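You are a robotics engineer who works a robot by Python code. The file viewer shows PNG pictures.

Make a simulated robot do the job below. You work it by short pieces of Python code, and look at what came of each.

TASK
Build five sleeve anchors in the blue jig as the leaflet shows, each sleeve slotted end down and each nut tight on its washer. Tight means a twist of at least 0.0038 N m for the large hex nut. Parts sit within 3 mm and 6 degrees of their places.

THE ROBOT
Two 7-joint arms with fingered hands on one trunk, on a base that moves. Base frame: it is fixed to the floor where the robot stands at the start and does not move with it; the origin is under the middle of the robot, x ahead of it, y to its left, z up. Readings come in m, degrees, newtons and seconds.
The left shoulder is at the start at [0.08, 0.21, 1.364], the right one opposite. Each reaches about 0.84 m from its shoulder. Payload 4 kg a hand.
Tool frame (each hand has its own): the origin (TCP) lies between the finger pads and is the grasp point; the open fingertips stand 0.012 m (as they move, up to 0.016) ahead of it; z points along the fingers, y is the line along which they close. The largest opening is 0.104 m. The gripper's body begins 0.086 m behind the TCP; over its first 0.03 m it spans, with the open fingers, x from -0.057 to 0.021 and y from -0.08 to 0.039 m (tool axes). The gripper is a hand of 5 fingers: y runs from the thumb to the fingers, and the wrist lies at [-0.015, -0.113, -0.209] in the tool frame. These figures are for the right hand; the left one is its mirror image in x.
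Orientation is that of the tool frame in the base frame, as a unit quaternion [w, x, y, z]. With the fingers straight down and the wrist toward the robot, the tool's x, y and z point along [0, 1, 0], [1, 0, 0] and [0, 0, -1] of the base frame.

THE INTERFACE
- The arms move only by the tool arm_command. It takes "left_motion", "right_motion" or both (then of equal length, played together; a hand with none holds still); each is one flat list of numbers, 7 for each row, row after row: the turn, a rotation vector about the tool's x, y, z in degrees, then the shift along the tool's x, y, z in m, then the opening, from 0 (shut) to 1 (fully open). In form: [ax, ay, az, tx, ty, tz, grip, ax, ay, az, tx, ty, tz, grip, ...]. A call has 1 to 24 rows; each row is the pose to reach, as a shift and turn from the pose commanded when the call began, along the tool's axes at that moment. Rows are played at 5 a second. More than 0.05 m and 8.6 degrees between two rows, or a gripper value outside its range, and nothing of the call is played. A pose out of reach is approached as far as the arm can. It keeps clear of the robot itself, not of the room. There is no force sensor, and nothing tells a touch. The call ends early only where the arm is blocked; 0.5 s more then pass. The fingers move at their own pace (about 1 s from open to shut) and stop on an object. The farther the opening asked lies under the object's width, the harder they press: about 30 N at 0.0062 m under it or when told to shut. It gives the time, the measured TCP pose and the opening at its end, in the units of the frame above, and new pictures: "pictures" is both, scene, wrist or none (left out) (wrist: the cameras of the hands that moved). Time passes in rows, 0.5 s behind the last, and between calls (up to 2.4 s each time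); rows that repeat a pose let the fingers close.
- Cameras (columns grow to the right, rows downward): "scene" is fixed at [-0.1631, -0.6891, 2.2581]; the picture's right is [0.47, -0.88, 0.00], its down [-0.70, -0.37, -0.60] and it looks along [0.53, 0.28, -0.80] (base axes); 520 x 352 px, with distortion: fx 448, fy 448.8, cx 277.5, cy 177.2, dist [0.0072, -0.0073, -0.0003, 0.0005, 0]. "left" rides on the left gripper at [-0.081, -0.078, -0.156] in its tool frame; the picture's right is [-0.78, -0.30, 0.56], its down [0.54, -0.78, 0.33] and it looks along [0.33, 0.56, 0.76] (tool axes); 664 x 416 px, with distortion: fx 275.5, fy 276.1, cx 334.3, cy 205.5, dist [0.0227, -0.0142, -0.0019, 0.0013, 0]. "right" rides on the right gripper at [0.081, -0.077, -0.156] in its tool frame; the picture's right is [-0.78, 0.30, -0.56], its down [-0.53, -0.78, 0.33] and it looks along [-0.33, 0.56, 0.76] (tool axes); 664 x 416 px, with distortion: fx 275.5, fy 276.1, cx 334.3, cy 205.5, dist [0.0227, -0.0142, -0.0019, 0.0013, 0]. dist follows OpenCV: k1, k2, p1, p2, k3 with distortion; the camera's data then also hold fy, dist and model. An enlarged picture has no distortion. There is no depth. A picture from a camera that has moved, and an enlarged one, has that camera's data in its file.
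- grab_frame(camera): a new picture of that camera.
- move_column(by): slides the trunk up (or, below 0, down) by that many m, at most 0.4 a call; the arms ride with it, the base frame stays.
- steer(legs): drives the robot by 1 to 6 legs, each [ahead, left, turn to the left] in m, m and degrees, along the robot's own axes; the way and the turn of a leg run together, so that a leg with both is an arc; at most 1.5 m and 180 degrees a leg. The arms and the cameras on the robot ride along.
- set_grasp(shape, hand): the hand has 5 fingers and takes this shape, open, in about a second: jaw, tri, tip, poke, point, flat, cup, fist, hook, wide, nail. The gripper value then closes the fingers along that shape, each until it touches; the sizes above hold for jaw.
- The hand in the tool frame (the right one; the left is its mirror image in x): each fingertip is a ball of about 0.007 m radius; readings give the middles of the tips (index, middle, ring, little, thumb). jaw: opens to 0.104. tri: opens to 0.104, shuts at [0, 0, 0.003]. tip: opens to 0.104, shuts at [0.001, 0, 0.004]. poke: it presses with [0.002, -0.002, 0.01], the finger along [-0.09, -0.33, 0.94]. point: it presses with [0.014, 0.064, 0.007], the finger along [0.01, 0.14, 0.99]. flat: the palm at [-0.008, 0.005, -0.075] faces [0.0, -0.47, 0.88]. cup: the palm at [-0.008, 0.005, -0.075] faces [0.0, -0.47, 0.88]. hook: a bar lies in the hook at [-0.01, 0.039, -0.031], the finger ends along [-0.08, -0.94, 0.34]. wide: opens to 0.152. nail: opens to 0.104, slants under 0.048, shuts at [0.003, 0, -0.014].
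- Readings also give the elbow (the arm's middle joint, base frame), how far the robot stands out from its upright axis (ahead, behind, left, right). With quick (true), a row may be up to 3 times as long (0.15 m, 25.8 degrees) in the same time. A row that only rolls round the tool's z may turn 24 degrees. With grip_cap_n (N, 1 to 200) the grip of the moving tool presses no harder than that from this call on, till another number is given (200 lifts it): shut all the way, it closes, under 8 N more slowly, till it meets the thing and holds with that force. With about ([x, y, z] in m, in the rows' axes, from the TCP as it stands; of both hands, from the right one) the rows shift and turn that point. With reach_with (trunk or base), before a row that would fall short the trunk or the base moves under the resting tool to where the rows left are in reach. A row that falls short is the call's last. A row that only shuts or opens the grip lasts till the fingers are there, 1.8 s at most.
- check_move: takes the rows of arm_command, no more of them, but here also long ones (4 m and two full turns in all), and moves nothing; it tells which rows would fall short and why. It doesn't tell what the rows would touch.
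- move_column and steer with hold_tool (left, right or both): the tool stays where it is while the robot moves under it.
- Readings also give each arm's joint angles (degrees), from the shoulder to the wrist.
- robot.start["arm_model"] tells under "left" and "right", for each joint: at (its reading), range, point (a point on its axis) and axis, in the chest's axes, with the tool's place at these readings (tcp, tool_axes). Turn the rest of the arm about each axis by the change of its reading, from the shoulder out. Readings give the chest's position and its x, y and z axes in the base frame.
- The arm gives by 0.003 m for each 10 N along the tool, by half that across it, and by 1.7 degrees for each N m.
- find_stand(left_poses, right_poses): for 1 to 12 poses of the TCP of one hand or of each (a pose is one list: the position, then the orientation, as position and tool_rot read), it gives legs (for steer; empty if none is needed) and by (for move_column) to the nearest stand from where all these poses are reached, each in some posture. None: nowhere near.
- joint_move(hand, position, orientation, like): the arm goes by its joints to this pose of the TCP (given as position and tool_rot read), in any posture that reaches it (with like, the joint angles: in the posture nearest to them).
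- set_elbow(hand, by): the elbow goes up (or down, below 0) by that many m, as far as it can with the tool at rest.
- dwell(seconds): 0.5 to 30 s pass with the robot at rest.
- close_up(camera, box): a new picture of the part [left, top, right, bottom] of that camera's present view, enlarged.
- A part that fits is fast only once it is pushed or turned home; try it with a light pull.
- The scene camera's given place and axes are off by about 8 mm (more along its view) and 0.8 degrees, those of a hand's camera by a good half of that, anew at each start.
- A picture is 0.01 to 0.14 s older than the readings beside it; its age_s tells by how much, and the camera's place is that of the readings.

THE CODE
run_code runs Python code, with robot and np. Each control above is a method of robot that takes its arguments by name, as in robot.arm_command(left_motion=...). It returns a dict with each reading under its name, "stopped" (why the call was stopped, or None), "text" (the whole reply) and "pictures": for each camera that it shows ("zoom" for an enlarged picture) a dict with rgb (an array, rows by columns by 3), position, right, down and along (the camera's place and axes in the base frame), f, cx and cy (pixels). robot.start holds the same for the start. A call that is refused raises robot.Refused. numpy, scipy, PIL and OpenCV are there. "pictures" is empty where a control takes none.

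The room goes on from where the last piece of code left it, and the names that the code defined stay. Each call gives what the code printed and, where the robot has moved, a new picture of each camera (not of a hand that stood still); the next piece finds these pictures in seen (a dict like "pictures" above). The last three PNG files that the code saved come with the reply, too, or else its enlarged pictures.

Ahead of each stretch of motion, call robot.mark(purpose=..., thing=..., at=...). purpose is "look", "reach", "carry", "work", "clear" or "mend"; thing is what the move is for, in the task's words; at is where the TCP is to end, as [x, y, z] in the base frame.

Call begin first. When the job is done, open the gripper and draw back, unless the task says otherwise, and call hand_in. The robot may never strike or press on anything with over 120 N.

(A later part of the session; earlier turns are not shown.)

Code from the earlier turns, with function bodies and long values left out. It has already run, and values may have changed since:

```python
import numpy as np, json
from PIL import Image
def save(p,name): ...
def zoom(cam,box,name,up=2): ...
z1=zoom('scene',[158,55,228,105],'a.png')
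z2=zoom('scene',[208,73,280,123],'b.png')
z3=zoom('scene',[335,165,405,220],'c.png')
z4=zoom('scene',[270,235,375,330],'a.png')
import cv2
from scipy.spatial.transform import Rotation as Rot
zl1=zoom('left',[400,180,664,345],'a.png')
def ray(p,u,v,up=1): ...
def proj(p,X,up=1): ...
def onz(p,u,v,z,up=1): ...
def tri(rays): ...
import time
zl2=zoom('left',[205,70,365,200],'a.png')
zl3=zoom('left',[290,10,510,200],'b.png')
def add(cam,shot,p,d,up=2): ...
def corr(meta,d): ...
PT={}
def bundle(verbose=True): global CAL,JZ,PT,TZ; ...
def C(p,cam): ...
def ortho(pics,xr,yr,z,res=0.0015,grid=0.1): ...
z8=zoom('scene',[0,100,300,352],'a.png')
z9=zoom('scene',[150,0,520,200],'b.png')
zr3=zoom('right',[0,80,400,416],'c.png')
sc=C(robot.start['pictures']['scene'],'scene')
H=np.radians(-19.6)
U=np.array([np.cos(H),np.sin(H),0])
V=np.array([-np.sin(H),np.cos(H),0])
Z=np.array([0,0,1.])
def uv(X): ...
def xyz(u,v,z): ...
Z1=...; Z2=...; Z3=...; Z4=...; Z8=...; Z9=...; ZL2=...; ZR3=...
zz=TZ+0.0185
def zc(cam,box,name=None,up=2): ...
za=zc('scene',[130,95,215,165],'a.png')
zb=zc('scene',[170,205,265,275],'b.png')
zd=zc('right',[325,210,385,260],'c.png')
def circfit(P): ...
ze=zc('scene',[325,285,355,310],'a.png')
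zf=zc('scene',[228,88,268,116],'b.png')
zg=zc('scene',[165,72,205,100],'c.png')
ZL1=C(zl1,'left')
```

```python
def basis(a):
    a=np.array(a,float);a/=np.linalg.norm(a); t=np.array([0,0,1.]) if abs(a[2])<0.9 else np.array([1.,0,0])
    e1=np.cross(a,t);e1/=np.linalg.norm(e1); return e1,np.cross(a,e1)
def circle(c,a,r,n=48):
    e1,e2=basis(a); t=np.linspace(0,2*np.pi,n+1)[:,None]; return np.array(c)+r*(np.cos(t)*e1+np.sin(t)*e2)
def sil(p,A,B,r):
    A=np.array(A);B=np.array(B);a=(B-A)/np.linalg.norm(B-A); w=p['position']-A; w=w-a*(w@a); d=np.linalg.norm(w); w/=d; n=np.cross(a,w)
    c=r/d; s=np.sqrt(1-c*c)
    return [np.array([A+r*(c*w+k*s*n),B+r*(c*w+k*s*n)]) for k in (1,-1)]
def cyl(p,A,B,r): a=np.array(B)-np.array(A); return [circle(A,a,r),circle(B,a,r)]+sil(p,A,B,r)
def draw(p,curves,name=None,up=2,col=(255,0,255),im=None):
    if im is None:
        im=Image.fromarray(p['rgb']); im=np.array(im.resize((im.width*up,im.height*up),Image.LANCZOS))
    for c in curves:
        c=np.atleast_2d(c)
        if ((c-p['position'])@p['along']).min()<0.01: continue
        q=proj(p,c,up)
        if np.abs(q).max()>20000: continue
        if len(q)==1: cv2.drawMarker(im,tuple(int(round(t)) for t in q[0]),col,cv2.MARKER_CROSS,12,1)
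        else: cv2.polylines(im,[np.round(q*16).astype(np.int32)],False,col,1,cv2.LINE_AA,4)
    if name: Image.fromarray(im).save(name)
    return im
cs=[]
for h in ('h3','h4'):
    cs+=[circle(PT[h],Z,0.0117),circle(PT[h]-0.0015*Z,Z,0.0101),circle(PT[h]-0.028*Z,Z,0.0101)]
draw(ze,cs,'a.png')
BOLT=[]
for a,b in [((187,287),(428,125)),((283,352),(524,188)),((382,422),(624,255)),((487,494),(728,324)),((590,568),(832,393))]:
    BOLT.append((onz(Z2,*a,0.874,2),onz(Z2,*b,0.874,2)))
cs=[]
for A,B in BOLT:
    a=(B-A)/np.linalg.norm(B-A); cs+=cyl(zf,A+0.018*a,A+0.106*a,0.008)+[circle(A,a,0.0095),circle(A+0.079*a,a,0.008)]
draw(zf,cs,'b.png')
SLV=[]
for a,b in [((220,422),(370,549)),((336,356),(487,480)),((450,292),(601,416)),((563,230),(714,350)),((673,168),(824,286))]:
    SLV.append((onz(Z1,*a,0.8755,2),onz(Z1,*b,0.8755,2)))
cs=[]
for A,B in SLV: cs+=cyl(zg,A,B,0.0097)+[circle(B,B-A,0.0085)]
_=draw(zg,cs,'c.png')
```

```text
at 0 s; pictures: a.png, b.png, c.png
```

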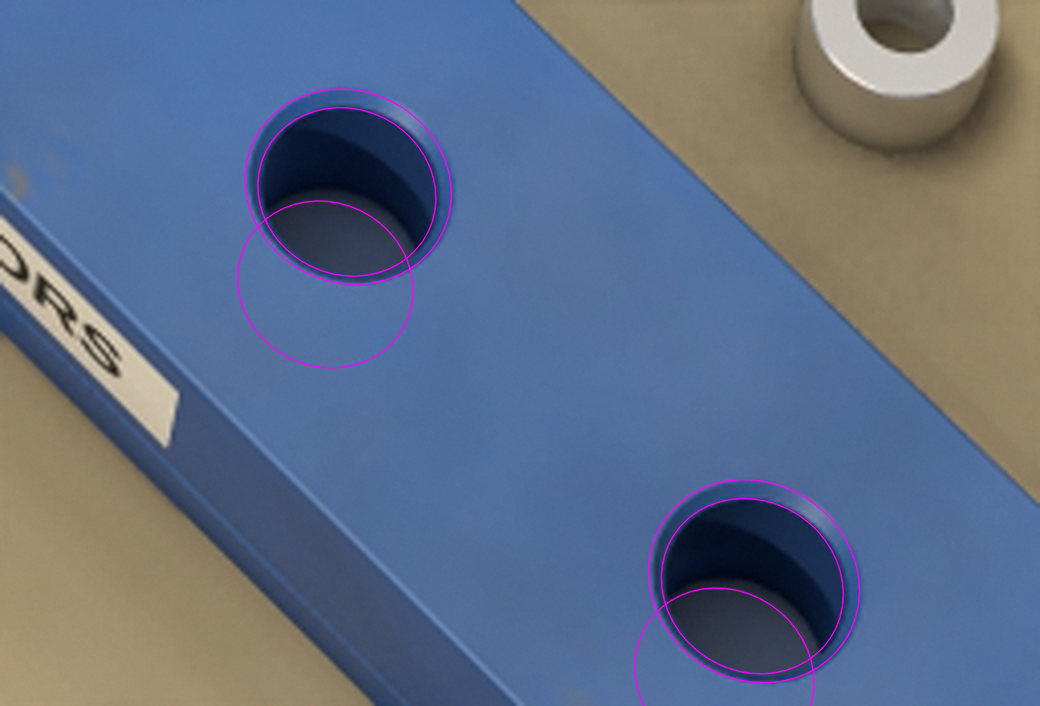

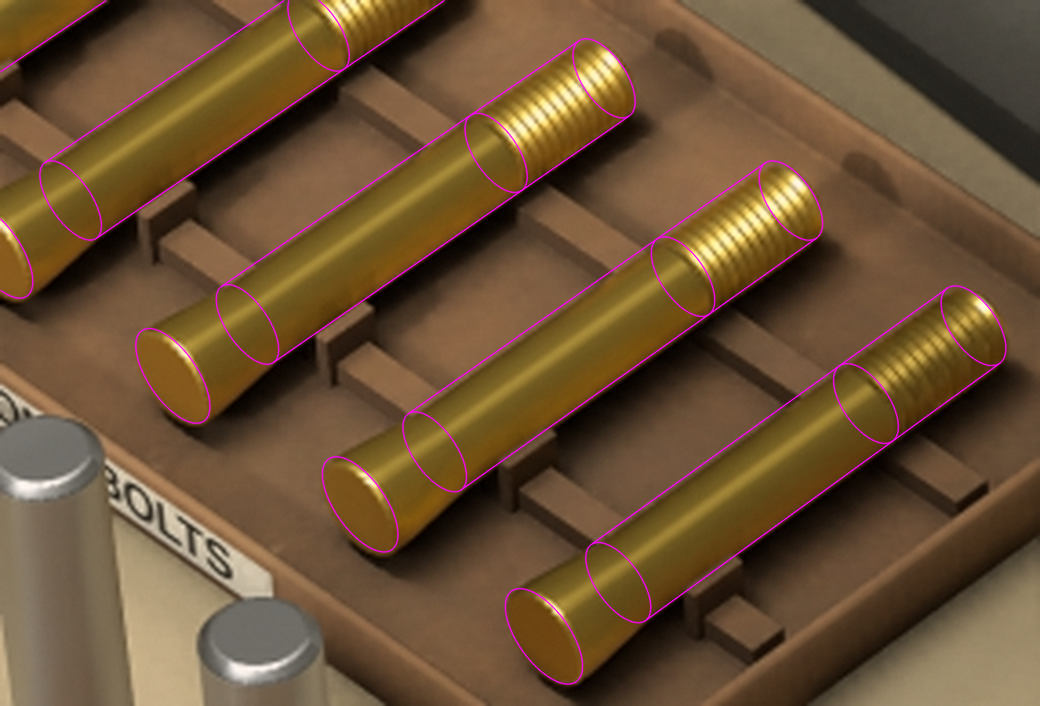

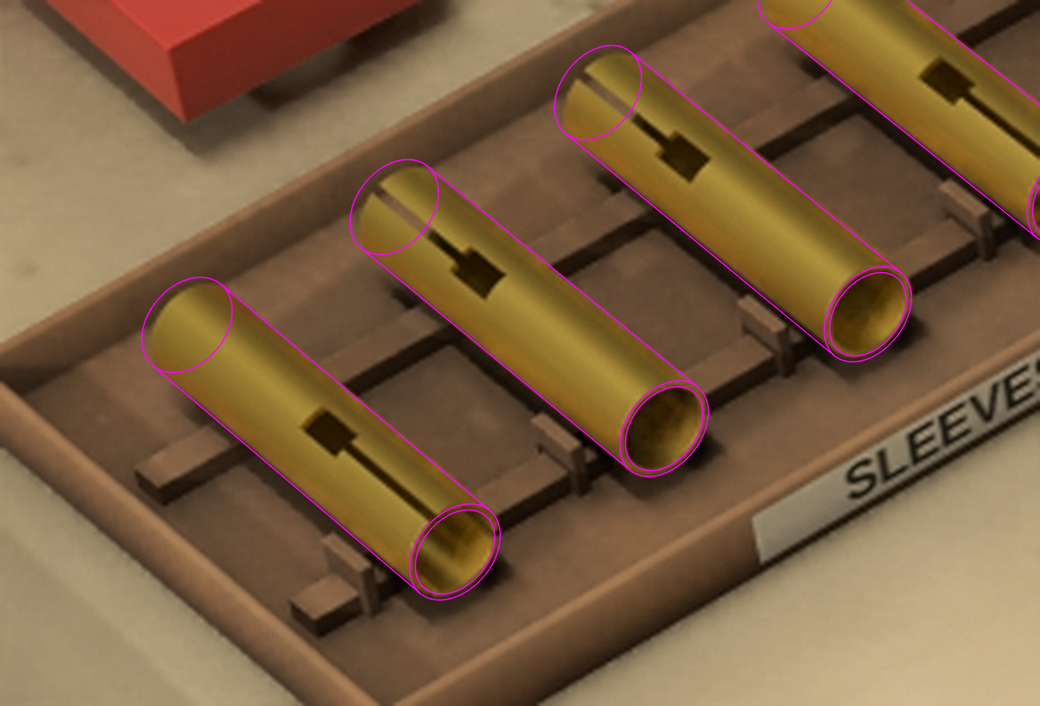

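```python
AM=robot.start['arm_model']
def rodr(a,t):
    a=np.array(a,float);a=a/np.linalg.norm(a);K=np.array([[0,-a[2],a[1]],[a[2],0,-a[0]],[-a[1],a[0],0]]);return np.eye(3)+np.sin(t)*K+(1-np.cos(t))*K@K
def ortho3(M):
    u,_,vt=np.linalg.svd(M); return u@vt
MOD={h:dict(at=np.radians(AM[h]['at']),rng=np.radians(AM[h]['range']),pt=np.array(AM[h]['point']),ax=np.array([np.array(a)/np.linalg.norm(a) for a in AM[h]['axis']]),tcp=np.array(AM[h]['tcp']),R=ortho3(np.array(AM[h]['tool_axes']).T)) for h in ('left','right')}
def fk(h,q):
    m=MOD[h];R=np.eye(3);t=np.zeros(3);P=[];A=[]
    for i in range(7):
        p=R@m['pt'][i]+t; a=R@m['ax'][i]; P.append(p);A.append(a)
        Ri=rodr(a,q[i]-m['at'][i]); R=Ri@R; t=Ri@(t-p)+p
    return R@m['tcp']+t,R@m['R'],np.array(P),np.array(A)
def quat2R(q): return Rot.from_quat([q[1],q[2],q[3],q[0]]).as_matrix()
def R2quat(R): x,y,z,w=Rot.from_matrix(R).as_quat(); return [float(w),float(x),float(y),float(z)]
st=robot.start
Rc=np.array(st['chest axes']).T; pc=np.array(st['chest position'])
for h in ('left','right'):
    p,R,P,A=fk(h,np.radians(st[h+'_joint angles'])); print(Rc@p+pc,st[h+'_position']); print(Rc@R); 
    print('wrist in tool',R.T@(P[5]-p),'axis7',R.T@A[6])
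    print('zero pose',*fk(h,np.zeros(7)),sep='\n')
import inspect
print([m for m in dir(robot) if not m.startswith('_')])
```

```text
[0.5869 0.0561 1.1177] [0.5893, 0.0556, 1.1175]
[[ 0.0003  1.      0.0004]
 [ 1.     -0.0003  0.001 ]
 [ 0.001   0.0004 -1.    ]]
wrist in tool [ 0.015  -0.1135 -0.2092] axis7 [ 0.     -0.6018 -0.7986]
zero pose
[ 0.0436  0.1953 -0.8353]
[[-0.0002  0.8    -0.6   ]
 [ 1.     -0.0001 -0.0005]
 [-0.0005 -0.6    -0.8   ]]
[[ 0.0769  0.2107  0.0702]
 [ 0.0771  0.2107  0.0002]
 [ 0.0772  0.2106 -0.0898]
 [ 0.0577  0.2106 -0.2998]
 [ 0.078   0.2105 -0.3957]
 [ 0.0784  0.2104 -0.5998]
 [ 0.0786  0.2104 -0.6698]]
[[-0.0021  0.0005  1.    ]
 [ 0.0001 -1.      0.0005]
 [-0.0022  0.0005  1.    ]
 [ 0.0002 -1.      0.0004]
 [-0.0023  0.0004  1.    ]
 [ 0.0003 -1.      0.0005]
 [-0.0022  0.0005  1.    ]]
[ 0.3237 -0.2765  1.1089] [0.3257, -0.2764, 1.1093]
[[ 0.0006  1.     -0.0001]
 [ 1.     -0.0006  0.0009]
 [ 0.0009 -0.0001 -1.    ]]
wrist in tool [-0.0151 -0.1135 -0.2092] axis7 [-0.      0.6018  0.7986]
zero pose
[ 0.0435 -0.1946 -0.8351]
[[-0.0002  0.7999 -0.6001]
 [ 1.     -0.0001 -0.0005]
 [-0.0004 -0.6001 -0.7999]]
[[ 0.0769 -0.2093  0.0704]
 [ 0.0771 -0.2093  0.0004]
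 [ 0.0773 -0.2094 -0.0896]
 [ 0.0577 -0.2094 -0.2997]
 [ 0.0778 -0.2095 -0.3956]
 [ 0.0782 -0.2096 -0.5996]
 [ 0.0784 -0.2096 -0.6696]]
[[ 0.0021 -0.0005 -1.    ]
 [ 0.     -1.      0.0005]
 [ 0.0021 -0.0005 -1.    ]
 [ 0.0001 -1.      0.0004]
 [ 0.0022 -0.0004 -1.    ]
 [ 0.0001 -1.      0.0004]
 [ 0.0022 -0.0004 -1.    ]]
['Refused', 'start']
at 0 s; pictures: none, as the robot has not moved
```

```python
def unit(a): a=np.array(a,float); return a/np.linalg.norm(a)
def rod_R(h,c,d,alpha):
    # c: direction of the end that goes down; d: approach direction, square to c
    al=np.radians(alpha); c=unit(c); d=unit(np.array(d)-c*(np.array(d)@c))
    xi=-np.cos(al)*c+np.sin(al)*d; z=np.sin(al)*c+np.cos(al)*d
    x=xi if h=='right' else -xi
    return np.c_[x,np.cross(z,x),z]
def pose7(p,R): return [float(t) for t in p]+R2quat(R)
def stand_of(r):
    return r['text']
def bolt_grasp(h,i,s=0.072,alpha=-10,dz=0.003):
    A,B=BOLT[i]; a=unit(B-A); return A+s*a+dz*Z, rod_R(h,-a,-Z,alpha)
def show_stand(r):
    x,y,th=0.0027,0.0005,0
    for a,l,t in (r.get('legs') or []):
        print('  leg',a,l,t)
    print(r['text'])
r=robot.find_stand(right_poses=[pose7(*bolt_grasp('right',i)) for i in (4,3)],left_poses=[pose7(*bolt_grasp('left',i)) for i in (0,1)]); print(r)
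r=robot.find_stand(right_poses=[pose7(*bolt_grasp('right',i)) for i in (4,)]); print(r['text'])
def down_R(theta,beta=0,h='right'):
    t=np.radians(theta); y=np.cos(t)*U+np.sin(t)*V; z=-Z; x=np.cross(y,z); R=np.c_[x,y,z]
    return R@Rot.from_rotvec([0,np.radians(beta)*(-1 if h=='right' else 1),0]).as_matrix()
r=robot.find_stand(right_poses=[pose7(xyz(0.98,v,0.875),down_R(-50,15)) for v in (-0.22,0.0)]); print(r['text'])
r=robot.find_stand(left_poses=[pose7(xyz(0.98,v,0.875),down_R(50,15,'left')) for v in (-0.22,0.0)]); print(r['text'])
r=robot.find_stand(right_poses=[pose7(xyz(1.1,0.55,0.9),down_R(-90,0))]); print(r['text'])
R=down_R(-50,15); print(uv(R@np.array([-0.015,-0.113,-0.209])),uv(R[:,0]))
```

```text
{'stopped': None, 'text': 'legs: [[0.675, 0.375, 0.0], [0.0, 0.0, -30.0]]\nby: -0.1', 'legs': [[0.675, 0.375, 0.0], [0.0, 0.0, -30.0]], 'by': -0.1, 'pictures': {}}
legs: [[0.525, 0.3, 0.0]]
by: -0.2
legs: [[0.3, -0.225, 0.0], [0.0, 0.0, 30.0]]
by: -0.2
legs: [[0.3, -0.525, 0.0], [0.0, 0.0, -15.0]]
by: -0.1
legs: [[0.675, 0.525, 0.0], [0.0, 0.0, 15.0]]
by: -0.1
[-0.0423  0.112   0.2058] [ 0.7399  0.6209 -0.2588]
at 0 s; pictures: scene
```

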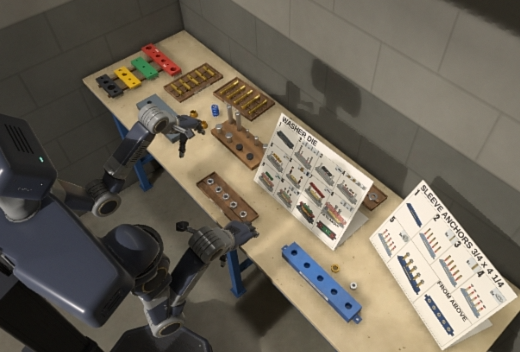

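```python
def fs(**k):
    r=robot.find_stand(**k)
    if not r.get('legs') and r.get('by') is None: return r['text']
    x=np.zeros(3);th=0
    for a,l,t in r['legs'] or []:
        x[:2]+=np.array([[np.cos(th),-np.sin(th)],[np.sin(th),np.cos(th)]])@[a,l]; th+=np.radians(t)
    return uv(x)[:2].round(3),round(np.degrees(th-H),1),r['by']
for v in (0.6,-0.3,0.17):
    for u in (1.15,1.2,1.25,1.3,1.35,1.4,1.5):
        print(v,u,fs(right_poses=[pose7(xyz(u,v-0.2,0.95),down_R(0))],left_poses=[pose7(xyz(u,v+0.2,0.95),down_R(0))]))
```

```text
0.6 1.15 (array([0.51, 0.58]), np.float64(4.6), -0.1)
0.6 1.2 (array([0.51, 0.58]), np.float64(4.6), -0.2)
0.6 1.25 (array([0.51, 0.58]), np.float64(4.6), -0.2)
0.6 1.3 legs: None
by: None
0.6 1.35 legs: None
by: None
0.6 1.4 legs: None
by: None
0.6 1.5 legs: None
by: None
-0.3 1.15 (array([ 0.504, -0.298]), np.float64(4.6), -0.1)
-0.3 1.2 (array([ 0.504, -0.298]), np.float64(4.6), -0.2)
-0.3 1.25 legs: None
by: None
-0.3 1.3 legs: None
by: None
-0.3 1.35 legs: None
by: None
-0.3 1.4 legs: None
by: None
-0.3 1.5 legs: None
by: None
0.17 1.15 legs: None
by: None
0.17 1.2 legs: None
by: None
0.17 1.25 legs: None
by: None
0.17 1.3 legs: None
by: None
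0.17 1.35 legs: None
by: None
0.17 1.4 legs: None
by: None
0.17 1.5 legs: None
by: None
at 0 s; pictures: scene
```

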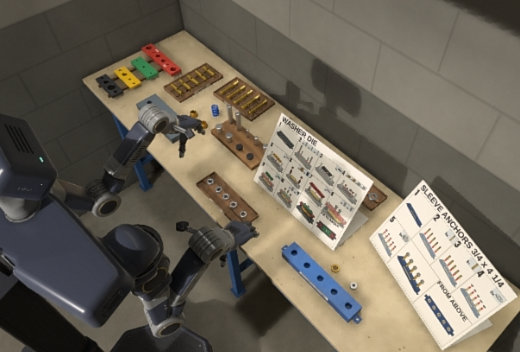

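```python
def chest(stand):
    ub,vb,psi,zc_=stand; th=H+np.radians(psi)
    return xyz(ub,vb,zc_),Rot.from_rotvec([0,0,th]).as_matrix()
def jac(h,q):
    p,R,P,A=fk(h,q); J=np.vstack([np.cross(A,p-P).T,A.T]); return p,R,P,J
def ik(h,ch,p,R,q0,elbow=None,it=60):
    pc,Rc=ch; pt=Rc.T@(p-pc); Rt=Rc.T@R; q=np.array(q0,float); lo,hi=MOD[h]['rng'].T
    for k in range(it):
        pp,RR,P,J=jac(h,q); e=np.r_[pt-pp,Rot.from_matrix(Rt@RR.T).as_rotvec()*0.3]; J=J*np.r_[1,1,1,.3,.3,.3][:,None]
        if elbow is not None and k<it-12:
            _,_,_,A=fk(h,q); Je=np.zeros((3,7)); Je[:,:3]=np.cross(A[:3],P[3]-P[:3]).T
            w=0.1; J=np.vstack([J,w*Je]); e2=np.r_[e,w*(Rc.T@(elbow-pc)-P[3])]
        else:
            e2=e
            if np.linalg.norm(e)<1e-5: break
        dq=np.linalg.solve(J.T@J+1e-4*np.eye(7),J.T@e2); n=np.abs(dq).max()
        if n>0.3: dq*=0.3/n
        q=np.clip(q+dq,lo+0.02,hi-0.02)
    pp,RR,P,J=jac(h,q); err=np.linalg.norm(np.r_[pt-pp,Rot.from_matrix(Rt@RR.T).as_rotvec()*0.3])
    return q,err,(Rc@P.T).T+pc
def wrist_of(h,p,R): return p+R@np.array([-0.015 if h=='right' else 0.015,-0.1135,-0.2092])
def swivel_elbow(h,ch,p,R,sw):
    pc,Rc=ch; S=pc+Rc@MOD[h]['pt'][1]; W=wrist_of(h,p,R); d=np.linalg.norm(W-S); n=(W-S)/d
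    r=np.sqrt(max(0.3007**2-d*d/4,1e-6)); e1=unit(-Z+n*(n@Z)); e2=np.cross(n,e1)*(1 if h=='left' else -1)
    return (S+W)/2+r*(np.cos(np.radians(sw))*e1+np.sin(np.radians(sw))*e2),d
Q0={h:np.radians(st[h+'_joint angles']) for h in ('left','right')}
def tell(h,stand,p,R,sws=(0,30,60),q0=None):
    ch=chest(stand)
    for sw in sws:
        E,d=swivel_elbow(h,ch,p,R,sw); q,err,P=ik(h,ch,p,R,Q0[h] if q0 is None else q0,E)
        print(f'  {h} sw{sw} d={d:.3f} err={err*1000:.1f} q={np.degrees(q).round(0)} elbow={uv(P[3]).round(3)} wrist={uv(P[5]).round(3)}')
for stand in [(0.44,0.53,0,1.3),(0.47,0.53,0,1.363)]:
    print(stand)
    for h,ii in (('right',(4,2)),('left',(0,1))):
        for i in ii: tell(h,stand,*bolt_grasp(h,i),sws=(0,40))
def place_pose(h,k,zt,yaw,alpha):
    d=np.cos(np.radians(yaw))*U+np.sin(np.radians(yaw))*V
    return np.r_[PT[f'h{k}'][:2],zt],rod_R(h,-Z,d,alpha)
for stand in [(0.1,-0.33,0,1.363),(0.1,-0.33,0,1.3)]:
    print(stand)
    for h,kk,yaw in (('right',(2,4),25),('left',(0,1),-25)):
        for k in kk: tell(h,stand,*place_pose(h,k,0.945,yaw,-10),sws=(0,40))
```

```text
(0.44, 0.53, 0, 1.3)
  right sw0 d=0.518 err=0.0 q=[-29.  38.   0.  54. -38. -98. 114.] elbow=[0.666 0.402 1.052] wrist=[0.928 0.546 1.08 ]
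  right sw40 d=0.518 err=0.0 q=[  -5.   46.  -54.   54.    2. -104.  131.] elbow=[0.726 0.323 1.084] wrist=[0.928 0.546 1.08 ]
  right sw0 d=0.560 err=0.0 q=[-38.  49.   0.  35. -36. -98. 126.] elbow=[0.685 0.453 1.09 ] wrist=[0.922 0.639 1.08 ]
  right sw40 d=0.560 err=0.0 q=[ -24.   54.  -47.   35.    5. -101.  138.] elbow=[0.737 0.404 1.113] wrist=[0.922 0.639 1.08 ]
  left sw0 d=0.526 err=0.0 q=[ -30.   40.    0.   50.  -36. -103.  123.] elbow=[0.672 0.652 1.058] wrist=[0.932 0.504 1.08 ]
  left sw40 d=0.526 err=0.0 q=[  -8.   47.  -52.   50.    5. -108.  140.] elbow=[0.731 0.727 1.089] wrist=[0.932 0.504 1.08 ]
  left sw0 d=0.551 err=0.0 q=[ -34.   46.    0.   40.  -35. -102.  129.] elbow=[0.687 0.627 1.079] wrist=[0.936 0.459 1.08 ]
  left sw40 d=0.551 err=0.0 q=[ -18.   52.  -48.   40.    6. -106.  142.] elbow=[0.739 0.685 1.105] wrist=[0.936 0.459 1.08 ]
(0.47, 0.53, 0, 1.363)
  right sw0 d=0.525 err=0.0 q=[-31.  32.   0.  51. -37. -92. 121.] elbow=[0.67  0.393 1.099] wrist=[0.928 0.546 1.08 ]
  right sw40 d=0.525 err=0.0 q=[ -5.  40. -57.  51.   1. -97. 137.] elbow=[0.733 0.321 1.127] wrist=[0.928 0.546 1.08 ]
  right sw0 d=0.567 err=0.0 q=[-40.  44.   0.  31. -35. -92. 133.] elbow=[0.696 0.448 1.135] wrist=[0.922 0.639 1.08 ]
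  right sw40 d=0.567 err=0.0 q=[-27.  49. -48.  31.   5. -95. 143.] elbow=[0.747 0.406 1.156] wrist=[0.922 0.639 1.08 ]
  left sw0 d=0.533 err=0.0 q=[-32.  34.   0.  47. -35. -97. 130.] elbow=[0.677 0.661 1.104] wrist=[0.932 0.504 1.08 ]
  left sw40 d=0.533 err=0.0 q=[  -9.   42.  -55.   47.    5. -102.  145.] elbow=[0.738 0.728 1.132] wrist=[0.932 0.504 1.08 ]
  left sw0 d=0.557 err=0.0 q=[-36.  41.   0.  37. -33. -96. 136.] elbow=[0.695 0.634 1.124] wrist=[0.936 0.459 1.08 ]
  left sw40 d=0.557 err=0.0 q=[-20.  46. -50.  37.   6. -99. 148.] elbow=[0.749 0.685 1.147] wrist=[0.936 0.459 1.08 ]
(0.1, -0.33, 0, 1.363)
  right sw0 d=0.554 err=0.0 q=[-52.  13.   0.  38.  67.  75.  50.] elbow=[ 0.208 -0.501  1.067] wrist=[ 0.361 -0.309  0.894]
  right sw40 d=0.554 err=0.0 q=[-16.  21. -72.  38. 105.  88.  49.] elbow=[ 0.28  -0.53   1.081] wrist=[ 0.361 -0.309  0.894]
  right sw0 d=0.515 err=0.0 q=[ 79. -24. -58.  54. 163. -54. -92.] elbow=[ 0.137 -0.413  1.094] wrist=[ 0.361 -0.434  0.894]
  right sw40 d=0.515 err=139.4 q=[ 62. -16. -57.  51. 163. -59. -99.] elbow=[ 0.12  -0.467  1.077] wrist=[ 0.34  -0.441  0.874]
  left sw0 d=0.514 err=0.0 q=[-13.  -4. -13.  55.  46.  59.  61.] elbow=[ 0.141 -0.106  1.065] wrist=[ 0.361 -0.217  0.894]
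  left sw40 d=0.514 err=0.0 q=[-106.  -10.   59.   55.   69.   68.   54.] elbow=[ 0.178 -0.056  1.069] wrist=[ 0.361 -0.217  0.894]
  left sw0 d=0.529 err=0.0 q=[ 106.   -3. -143.   49.   55.   66.   54.] elbow=[ 0.167 -0.124  1.063] wrist=[ 0.361 -0.28   0.894]
  left sw40 d=0.529 err=0.0 q=[ 106.   -3. -143.   49.   55.   66.   54.] elbow=[ 0.167 -0.124  1.063] wrist=[ 0.361 -0.28   0.894]
(0.1, -0.33, 0, 1.3)
  right sw0 d=0.502 err=0.0 q=[-47.   6.  -6.  59.  72.  71.  36.] elbow=[ 0.188 -0.531  1.   ] wrist=[ 0.361 -0.309  0.894]
  right sw40 d=0.502 err=0.0 q=[  6.  22. -91.  59. 106.  90.  35.] elbow=[ 0.288 -0.571  1.023] wrist=[ 0.361 -0.309  0.894]
  right sw0 d=0.458 err=0.0 q=[-29.  -9.  -1.  73.  56.  53.  47.] elbow=[ 0.119 -0.573  1.007] wrist=[ 0.361 -0.434  0.894]
  right sw40 d=0.458 err=0.0 q=[-106.  -19.   49.   73.   85.   71.   40.] elbow=[ 0.193 -0.648  1.021] wrist=[ 0.361 -0.434  0.894]
  left sw0 d=0.457 err=0.0 q=[-28. -10.  -0.  74.  55.  52.  48.] elbow=[ 0.116 -0.087  1.008] wrist=[ 0.361 -0.217  0.894]
  left sw40 d=0.457 err=0.0 q=[-106.  -20.   48.   74.   87.   71.   41.] elbow=[ 0.195 -0.003  1.024] wrist=[ 0.361 -0.217  0.894]
  left sw0 d=0.474 err=262.4 q=[ -44.   -5.    4.   71. -115.  -60.  171.] elbow=[ 0.142 -0.087  1.003] wrist=[ 0.358 -0.266  0.896]
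  left sw40 d=0.474 err=0.0 q=[-106.   -7.   56.   68.   75.   67.   38.] elbow=[ 0.174 -0.071  1.003] wrist=[ 0.361 -0.28   0.894]
at 0 s; pictures: none, as the robot has not moved
```

```python
LAST=robot.start
def cur(h,r=None):
    r=r or LAST; return np.array(r[h+'_position'],float),quat2R(r[h+'_tool_rot'])
def curq(h): return np.radians(LAST[h+'_joint angles'])
def curchest(): return np.array(LAST['chest position']),ortho3(np.array(LAST['chest axes']).T)
def rows_of(p0,R0,poses):
    out=[]
    for p,R,g in poses: out+=list(np.degrees(Rot.from_matrix(R0.T@R).as_rotvec()))+list(R0.T@(p-p0))+[g]
    return [float(x) for x in out]
def rel(stand,p,R):  # pose at a stand -> same pose against the present chest
    pc,Rc=chest(stand); p1,R1=curchest(); return p1+R1@Rc.T@(p-pc),R1@Rc.T@R
def fkw(h,q,ch=None):
    pc,Rc=ch or curchest(); p,R,P,A=fk(h,q); return Rc@p+pc,Rc@R
SB=(0.45,0.53,0,1.33); SJ=(0.1,-0.33,0,1.33)
h='right'
pk=rel(SB,*bolt_grasp(h,4)); pl=rel(SJ,*place_pose(h,2,0.99,15,-10))
print(robot.check_move(right_motion=rows_of(*cur(h),[(pk[0]+0.1*Z,pk[1],.3),(*pk,.3),(pk[0]+0.1*Z,pk[1],.3),(*pl,.3)]))['text'])
qa,_,_=ik(h,curchest(),pk[0]+0.1*Z,pk[1],Q0[h],swivel_elbow(h,curchest(),pk[0]+0.1*Z,pk[1],10)[0])
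qb,e,_=ik(h,curchest(),*pl,np.radians([-30,5,0,60,60,60,45]),swivel_elbow(h,curchest(),*pl,0)[0])
print(np.degrees(qa),np.degrees(qb),e)
mid=[(*fkw(h,qa+(qb-qa)*t),.3) for t in np.linspace(0,1,14)[1:]]
r=robot.check_move(right_motion=rows_of(*cur(h),[(pk[0]+0.1*Z,pk[1],.3),(*pk,.3),(pk[0]+0.1*Z,pk[1],.3)]+mid)); print(r)
for m in mid: print(m[0])
```

```text
right hand would fall short: row 4 (row 4: joint 7 at its end (1 is at the shoulder); short by 0.029 m and 27.0 degrees; another posture of the arm reaches the last pose; with reach_with the robot looks for a place from which the rows are in reach)
right fingertips at the last pose, as now bent (base frame): [[0.512, -0.052, 1.029], [0.516, -0.052, 1.013], [0.515, -0.052, 0.995], [0.499, -0.055, 0.977], [0.482, 0.061, 1.023]]
[ -20.8992   39.8753  -14.9428   65.357   -29.4953 -111.7309  111.0072] [-54.934   12.3924  -0.0904  55.4776  77.9014  81.4849  29.9385] 6.677636291011732e-07
{'stopped': None, 'text': 'every row is in reach\nright fingertips at the last pose, as now bent (base frame): [[0.512, -0.052, 1.029], [0.516, -0.052, 1.013], [0.515, -0.052, 0.995], [0.499, -0.055, 0.977], [0.482, 0.061, 1.023]]', 'every row is in reach': '', 'right fingertips at the last pose, as now bent (base frame)': [[0.512, -0.052, 1.029], [0.516, -0.052, 1.013], [0.515, -0.052, 0.995], [0.499, -0.055, 0.977], [0.482, 0.061, 1.023]], 'pictures': {}}
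[ 0.554  -0.0244  0.9762]
[0.5545 0.0504 0.9568]
[0.5453 0.1224 0.9529]
[0.5313 0.1845 0.9639]
[0.5176 0.2316 0.9864]
[0.5083 0.2603 1.0153]
[0.5056 0.2692 1.0446]
[0.5092 0.2586 1.0684]
[0.5166 0.2302 1.0821]
[0.5238 0.1868 1.0831]
[0.5256 0.1318 1.0715]
[0.5173 0.0691 1.0497]
[0.4953 0.0032 1.0223]
at 0 s; pictures: scene
```

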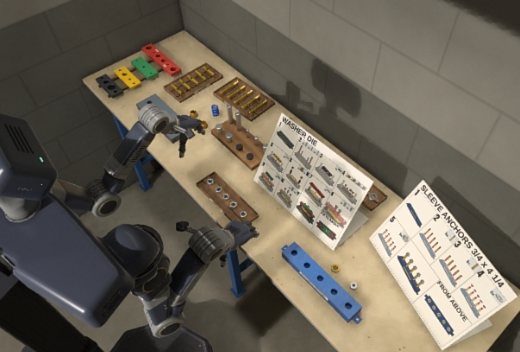

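```python
def upd(r):
    global LAST
    LAST=r
    if r.get('stopped'): print('STOPPED:',r['stopped'])
    return r
def mark(purpose,thing,at): robot.mark(purpose=purpose,thing=thing,at=[float(round(x,4)) for x in at])
mark('reach','cone bolt',bolt_grasp('right',4)[0])
r=upd(robot.set_grasp(shape='tri',hand='right'))
r=upd(robot.set_grasp(shape='tri',hand='left'))
print(r['text'])
za=zc('scene',[130,95,215,165],'a.png')
```

```text
time_s: 1.8
left_position: [0.5891, 0.0554, 1.1179]
left_tool_rot: [0.0, 0.707, 0.707, 0.0]
left_grip_width: 0.1022
left_shape: tri
left_fingertips: [[-0.0079, 0.0575, 0.0029], [0.0094, 0.0593, 0.0039], [0.0253, -0.0076, -0.0508], [0.0363, -0.0086, -0.0544], [0.0004, -0.059, 0.0021]]
left_joint angles: [-15.2, 43.2, -6.3, 84.1, -8.3, -92.2, 18.2]
left_elbow: [0.2648, 0.1604, 1.1325]
right_position: [0.3254, -0.2766, 1.1094]
right_tool_rot: [-0.001, 0.707, 0.707, 0.0]
right_grip_width: 0.102
right_shape: tri
right_fingertips: [[0.0085, 0.0579, 0.0034], [-0.0104, 0.0591, 0.004], [-0.0253, -0.0069, -0.055], [-0.0361, -0.007, -0.0614], [-0.0001, -0.0591, 0.0015]]
right_joint angles: [12.3, 3.1, 20.1, 141.5, 19.3, -111.0, -20.2]
right_elbow: [0.0811, -0.2047, 1.0626]
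trunk travel left (down, up): [-0.739, 0.101]
robot x, y, heading: [0.0027, 0.0005, -0.3]
stands out: [0.665, 0.27, 0.289, 0.339]
chest position: [0.0029, -0.0011, 1.3633]
chest axes: [[1.0, 0.0, -0.0021], [0.0, 1.0, 0.0005], [0.0021, -0.0005, 1.0]]
at 2 s; pictures: scene, a.png
```

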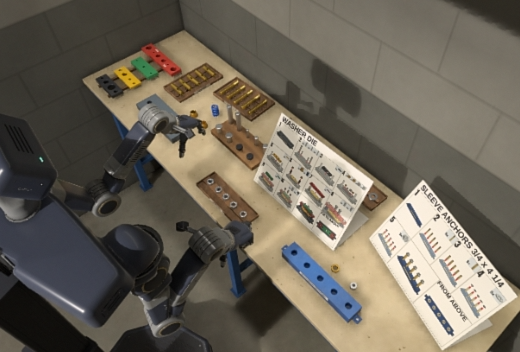

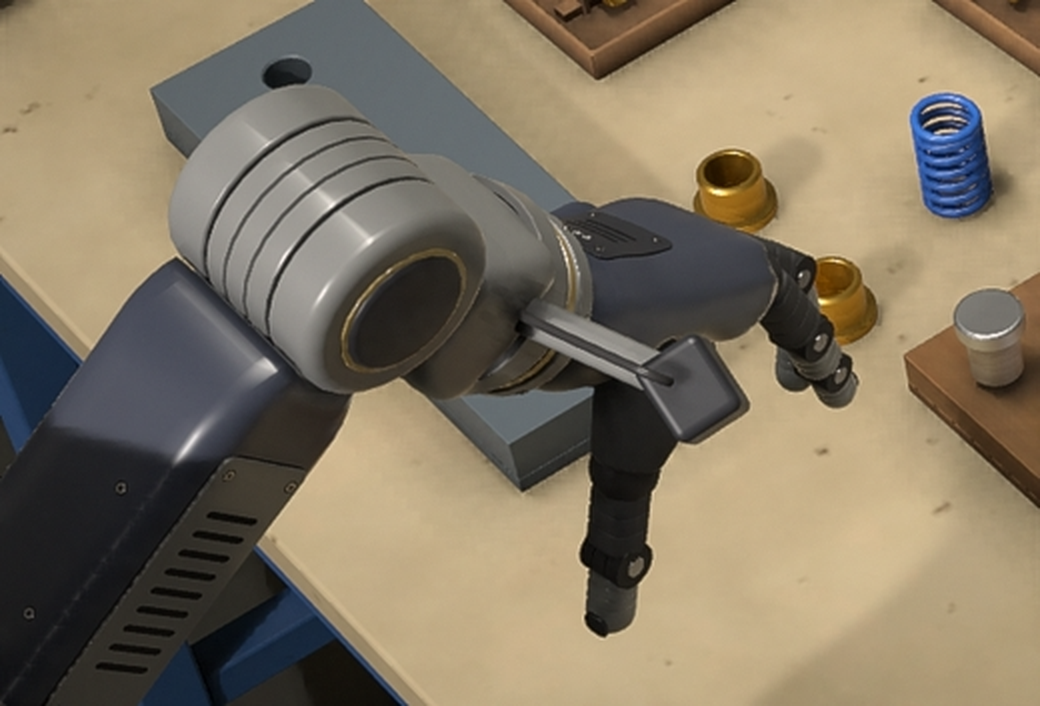

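```python
from scipy.spatial.transform import Slerp
GR={'left':1.0,'right':1.0}
def ang(Ra,Rb): return np.degrees(np.linalg.norm(Rot.from_matrix(Ra.T@Rb).as_rotvec()))
def W(p=None,R=None,g=None,v=0.2,w=38,t=0): return dict(p=p,R=R,g=g,v=v,w=w,t=t)
def path(h,wps,smooth=0.4,start=None):
    p,R=start[:2] if start else cur(h); g=start[2] if start else GR[h]
    T=[0];Ps=[p];Rs=[R];Gs=[g]
    for w in wps:
        p2=p if w['p'] is None else np.array(w['p'],float); R2=R if w['R'] is None else w['R']; g2=g if w['g'] is None else w['g']
        dt=max(np.linalg.norm(p2-p)/w['v'],ang(R,R2)/w['w'],abs(g2-g)/1.0,w['t'],1e-3)
        T.append(T[-1]+dt);Ps.append(p2);Rs.append(R2);Gs.append(g2);p,R,g=p2,R2,g2
    T=np.array(T);Ps=np.array(Ps);sl=Slerp(T,Rot.from_matrix(np.array(Rs)))
    n=int(np.ceil((T[-1]+smooth)/0.2-1e-6)); k=(T[-1]+smooth)/(n*0.2); out=[]
    for i in range(1,n+1):
        ts=np.clip(i*0.2*k-np.linspace(0,smooth,9),0,T[-1])
        out.append((np.array([np.interp(ts,T,Ps[:,j]).mean() for j in range(3)]),sl(ts).mean().as_matrix(),float(np.clip(np.interp(ts,T,Gs).mean(),0,1))))
    return out
def pad(pl):
    n=max(len(v) for v in pl.values()); return {h:v+[v[-1]]*(n-len(v)) for h,v in pl.items()},n
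def check(**pl):
    pl,n=pad(pl); idx=list(range(n)) if n<=24 else sorted(set(np.linspace(0,n-1,24).round().astype(int)))
    r=robot.check_move(**{h+'_motion':rows_of(*cur(h),[v[i] for i in idx]) for h,v in pl.items()})
    t=[l for l in r['text'].split('\n') if 'fingertips' not in l]; print(n,'rows:',*t); return 'every row is in reach' in r['text']
def play(pictures='none',extra={},**pl):
    pl,n=pad(pl); org={h:cur(h) for h in pl}; nc=int(np.ceil(n/24)); cuts=np.linspace(0,n,nc+1).round().astype(int)
    for a,b in zip(cuts[:-1],cuts[1:]):
        r=upd(robot.arm_command(pictures=pictures if b==n else 'none',**extra,**{h+'_motion':rows_of(*org[h],v[a:b]) for h,v in pl.items()}))
        for h,v in pl.items(): org[h]=v[b-1][:2]; GR[h]=v[b-1][2]
        if r.get('stopped'): break
    for h,v in pl.items():
        p,R=cur(h); print(h,'at',uv(p),'off mm',(uv(p-v[-1][0])*1000).round(1),'deg',round(ang(R,v[-1][1]),2),'w',r[h+'_grip_width'],'q',r[h+'_joint angles'],'elbow',uv(r[h+'_elbow']).round(3))
    return r
def here():
    pc,Rc=curchest(); return uv(pc),np.degrees(np.arctan2(Rc[1,0],Rc[0,0])-H),LAST['robot x, y, heading']
def legs_to(pts):
    x,y,th=LAST['robot x, y, heading']; pc,Rc=curchest(); p=pc[:2].copy(); th=np.arctan2(Rc[1,0],Rc[0,0]); L=[]
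    for u,v,psi in pts:
        p2=xyz(u,v,0)[:2]; t2=H+np.radians(psi); d=t2-th; m=th+d/2; k=1 if abs(d)<1e-6 else (d/2)/np.sin(d/2)
        a,l=k*np.array([[np.cos(m),np.sin(m)],[-np.sin(m),np.cos(m)]])@(p2-p); L.append([float(a),float(l),float(np.degrees(d))]); p,th=p2,t2
    return L
def drive(*pts):
    r=upd(robot.steer(legs=legs_to(pts))); print('stand',here()); return r
SB=(0.47,0.54,0,1.3633)
g0=bolt_grasp('left',0); print(uv(g0[0]))
ready=rel(SB,g0[0]-0.07*U+0.14*Z,g0[1]); print(ready[0])
tell('left',SB,g0[0]-0.07*U+0.14*Z,g0[1],sws=(0,20)); tell('left',SB,g0[0]-0.03*U+0.06*Z,g0[1],sws=(0,20))
pl=path('left',[W(*ready,0.32)]); check(left=pl)
print(legs_to([(0.25,0.5,0),(0.47,0.54,0)]))
```

```text
[0.9739 0.6212 0.877 ]
[0.4361 0.0803 1.0161]
  left sw0 d=0.425 err=48.9 q=[ -50.   30.   17.   82.  -50. -114.  111.] elbow=[0.629 0.644 1.094] wrist=[0.862 0.503 1.222]
  left sw20 d=0.425 err=112.5 q=[ -25.   31.  -19.   83.  -29. -114.  123.] elbow=[0.675 0.697 1.097] wrist=[0.858 0.499 1.229]
  left sw0 d=0.487 err=0.0 q=[ -35.   30.    0.   64.  -36. -110.  125.] elbow=[0.658 0.673 1.095] wrist=[0.902 0.504 1.14 ]
  left sw20 d=0.487 err=4.6 q=[ -16.   33.  -33.   64.  -15. -114.  135.] elbow=[0.696 0.72  1.104] wrist=[0.902 0.504 1.14 ]
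15 rows: every row is in reach
[[0.330018723352156, 0.45294713706313927, -19.600030080245443], [0.21999999999999997, 0.039999999999999994, 0.0]]
at 2 s; pictures: scene
```

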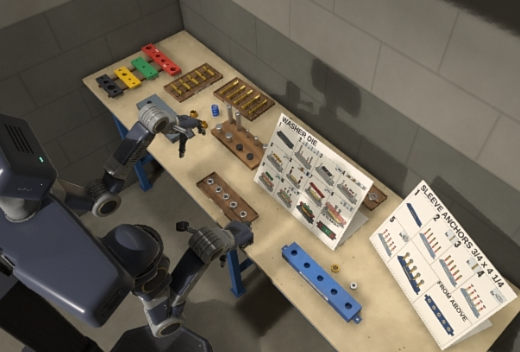

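```python
rp=(g0[0]-0.045*U+0.135*Z,bolt_grasp('left',0,alpha=-30)[1])
tell('left',SB,*rp,sws=(0,))
pl=path('left',[W(*rel(SB,*rp),0.32)])
if check(left=pl):
    mark('reach','cone bolt',g0[0])
    r=play(left=pl)
    print(r['text'])
    r=drive((0.24,0.5,0))
    print(r['text'])
```

```text
left sw0 d=0.413 err=0.0 q=[ -43.   22.    0.   86.  -49. -112.  130.] elbow=[0.615 0.688 1.077] wrist=[0.821 0.498 1.186]
15 rows: every row is in reach
left at [0.4063 0.2314 1.0112] off mm [-1.1  1.1  0.1] deg 0.33 w 0.0315 q [-39.9, 21.3, -3.7, 86.2, -47.7, -112.8, 130.7] elbow [0.092 0.194 1.079]
time_s: 6.0
left_position: [0.4604, 0.0817, 1.0112]
left_tool_rot: [0.255, -0.04, 0.966, 0.012]
left_grip_width: 0.0315
left_shape: tri
left_fingertips: [[-0.0095, 0.0235, 0.004], [0.0091, 0.0238, 0.0035], [0.0246, -0.0069, -0.0548], [0.0359, -0.0086, -0.0618], [0.0001, -0.0248, 0.0034]]
left_joint angles: [-39.9, 21.3, -3.7, 86.2, -47.7, -112.8, 130.7]
left_elbow: [0.1522, 0.1518, 1.0788]
right_position: [0.3254, -0.2768, 1.1093]
right_tool_rot: [-0.001, 0.707, 0.707, 0.0]
right_grip_width: 0.102
right_shape: tri
right_fingertips: [[0.0085, 0.0579, 0.0034], [-0.0104, 0.0591, 0.004], [-0.0253, -0.0069, -0.055], [-0.0361, -0.007, -0.0614], [-0.0001, -0.0591, 0.0015]]
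right_joint angles: [12.3, 3.2, 20.0, 141.4, 19.2, -111.0, -20.2]
right_elbow: [0.0811, -0.2047, 1.0626]
left joints allow a turn about the tool's z of: [240.0, -190.0]
trunk travel left (down, up): [-0.739, 0.101]
robot x, y, heading: [0.0027, 0.0005, -0.3]
stands out: [0.479, 0.27, 0.3, 0.34]
chest position: [0.0021, -0.0008, 1.3639]
chest axes: [[1.0, 0.0, -0.0016], [0.0, 1.0, 0.0006], [0.0016, -0.0006, 1.0]]
stand (array([0.2381, 0.4957, 1.3647]), np.float64(0.2880569078719031), [0.3872, 0.3923, -19.1])
time_s: 9.7
left_position: [0.8504, 0.3123, 1.0104]
left_tool_rot: [0.254, 0.123, 0.959, -0.031]
left_grip_width: 0.0326
left_shape: tri
left_fingertips: [[-0.009, 0.0239, 0.0038], [0.0091, 0.0238, 0.0035], [0.0246, -0.0069, -0.0548], [0.0359, -0.0086, -0.0618], [-0.0006, -0.025, 0.0027]]
left_joint angles: [-39.8, 21.3, -3.7, 86.1, -47.7, -112.7, 130.7]
left_elbow: [0.5786, 0.4815, 1.077]
right_position: [0.6048, 0.0184, 1.1088]
right_tool_rot: [-0.002, 0.816, 0.579, 0.0]
right_grip_width: 0.102
right_shape: tri
right_fingertips: [[0.0085, 0.0579, 0.0034], [-0.0104, 0.0591, 0.004], [-0.0253, -0.0069, -0.055], [-0.0361, -0.007, -0.0614], [-0.0001, -0.0591, 0.0015]]
right_joint angles: [12.2, 3.2, 20.0, 141.4, 19.1, -111.0, -20.2]
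right_elbow: [0.3955, 0.1729, 1.0644]
trunk travel left (down, up): [-0.739, 0.101]
robot x, y, heading: [0.3872, 0.3923, -19.1]
stands out: [0.48, 0.27, 0.301, 0.339]
chest position: [0.3906, 0.3871, 1.3647]
chest axes: [[0.9437, -0.3307, -0.002], [0.3307, 0.9437, 0.0001], [0.0019, -0.0008, 1.0]]
at 10 s; pictures: scene, right, left
```

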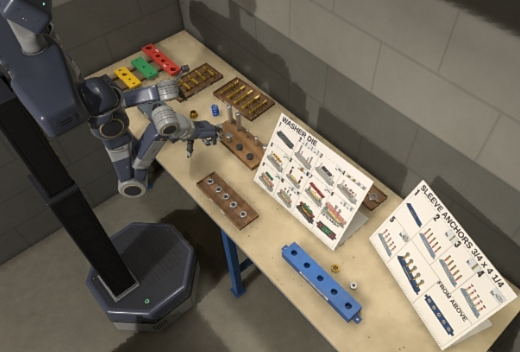

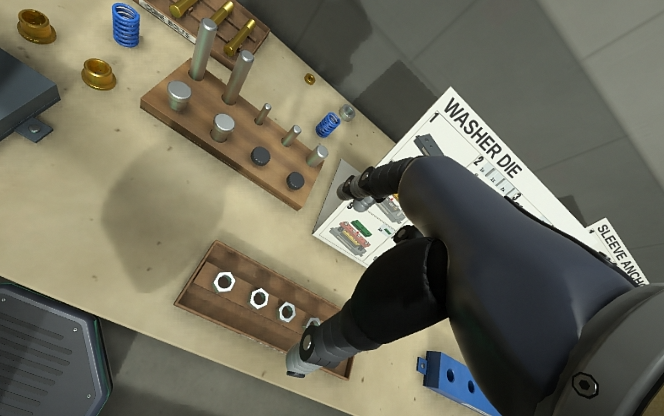

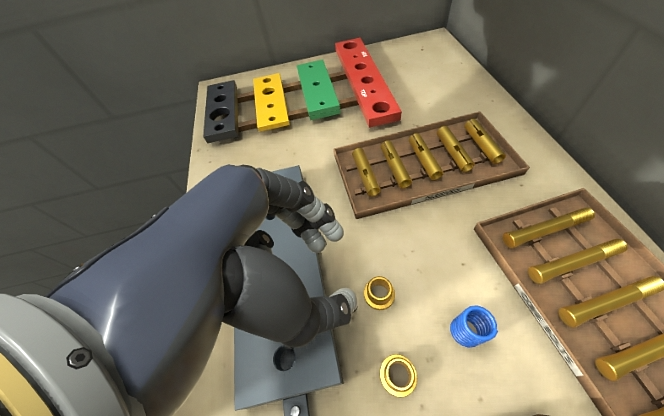

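```python
from scipy import ndimage as ndi
def tiles_of(cam,n=3):
    w,h=(520,352) if cam=='scene' else (664,416); out=[]
    for i in range(n):
        for j in range(n):
            b=[max(0,w*i/n-4),max(0,h*j/n-3),min(w,w*(i+1)/n+4),min(h,h*(j+1)/n+3)]
            out.append(robot.close_up(camera=cam,box=[int(x) for x in b])['pictures']['zoom'])
    return out
t0=time.time()
SHOT={}
SHOT['L1']=('left',tiles_of('left')); SHOT['R1']=('right',tiles_of('right'))
stiles=[]
for x0 in range(70,520,75):
    for y0 in range(25,352,50):
        box=[x0,y0,min(520,x0+82),min(352,y0+56)]
        cs_=[uv(onz(sc,a,b,TZ)) for a in (box[0],box[2]) for b in (box[1],box[3])]
        if max(c[0] for c in cs_)<0.47 or min(c[0] for c in cs_)>1.07: continue
        stiles.append(robot.close_up(camera='scene',box=box)['pictures']['zoom'])
print(len(stiles),time.time()-t0)
RES=0.0005
def ortho_uv(pics,ur,vr,z,res=RES):
    us=np.arange(ur[1],ur[0],-res); vs=np.arange(vr[1],vr[0],-res); Vg,Ug=np.meshgrid(vs,us)
    P=Ug.reshape(-1,1)*U+Vg.reshape(-1,1)*V+z*Z
    out=np.zeros(Ug.shape+(3,),np.uint8); idx=-np.ones(Ug.shape,int)
    for k,p in enumerate(pics):
        q=proj(p,P).astype(np.float32); h,w=p['rgb'].shape[:2]
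        ok=((q[:,0]>=2)&(q[:,0]<=w-3)&(q[:,1]>=2)&(q[:,1]<=h-3)&((P-p['position'])@p['along']>0)).reshape(Ug.shape)
        if not ok.any(): continue
        im=cv2.remap(p['rgb'],q[:,0].reshape(Ug.shape),q[:,1].reshape(Ug.shape),cv2.INTER_LINEAR); out[ok]=im[ok]; idx[ok]=k
    return out,idx
UR,VR=(0.46,1.08),(-0.8,1.15)
STILES=[C(p,'scene') for p in stiles]; OZ=TZ
SO,SI=ortho_uv(STILES,UR,VR,OZ)
def dog(im):
    g=np.log(im.astype(np.float32).mean(2)+10); return ndi.gaussian_filter(g,2.0)-ndi.gaussian_filter(g,7)
def beige(im):
    f=ndi.gaussian_filter(im.astype(np.float32),(1,1,0)); r,g,b=f[...,0],f[...,1],f[...,2]
    return (r>55)&(g/(r+1)>0.8)&(g/(r+1)<1.03)&(b/(r+1)>0.52)&(b/(r+1)<0.84)
SD=dog(SO); m=ndi.binary_erosion(beige(SO),iterations=16)
pk=(SD==ndi.minimum_filter(SD,21))&(SD<-0.022)&m
Hrr=ndi.gaussian_filter(SD,1.5,order=(2,0));Hcc=ndi.gaussian_filter(SD,1.5,order=(0,2));Hrc=ndi.gaussian_filter(SD,1.5,order=(1,1))
pk&=((Hrr*Hcc-Hrc**2)/((Hrr+Hcc)**2+1e-12)>0.17)
SPOTS=np.argwhere(pk); print(len(SPOTS))
im=SO.copy()
for r_,c_ in SPOTS: cv2.circle(im,(int(c_),int(r_)),16,(255,0,255),2)
Image.fromarray(im).resize((im.shape[1]//2,im.shape[0]//2),Image.LANCZOS).save('a.png')
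```

```text
29 37.77453112602234
138
at 10 s; pictures: a.png
```

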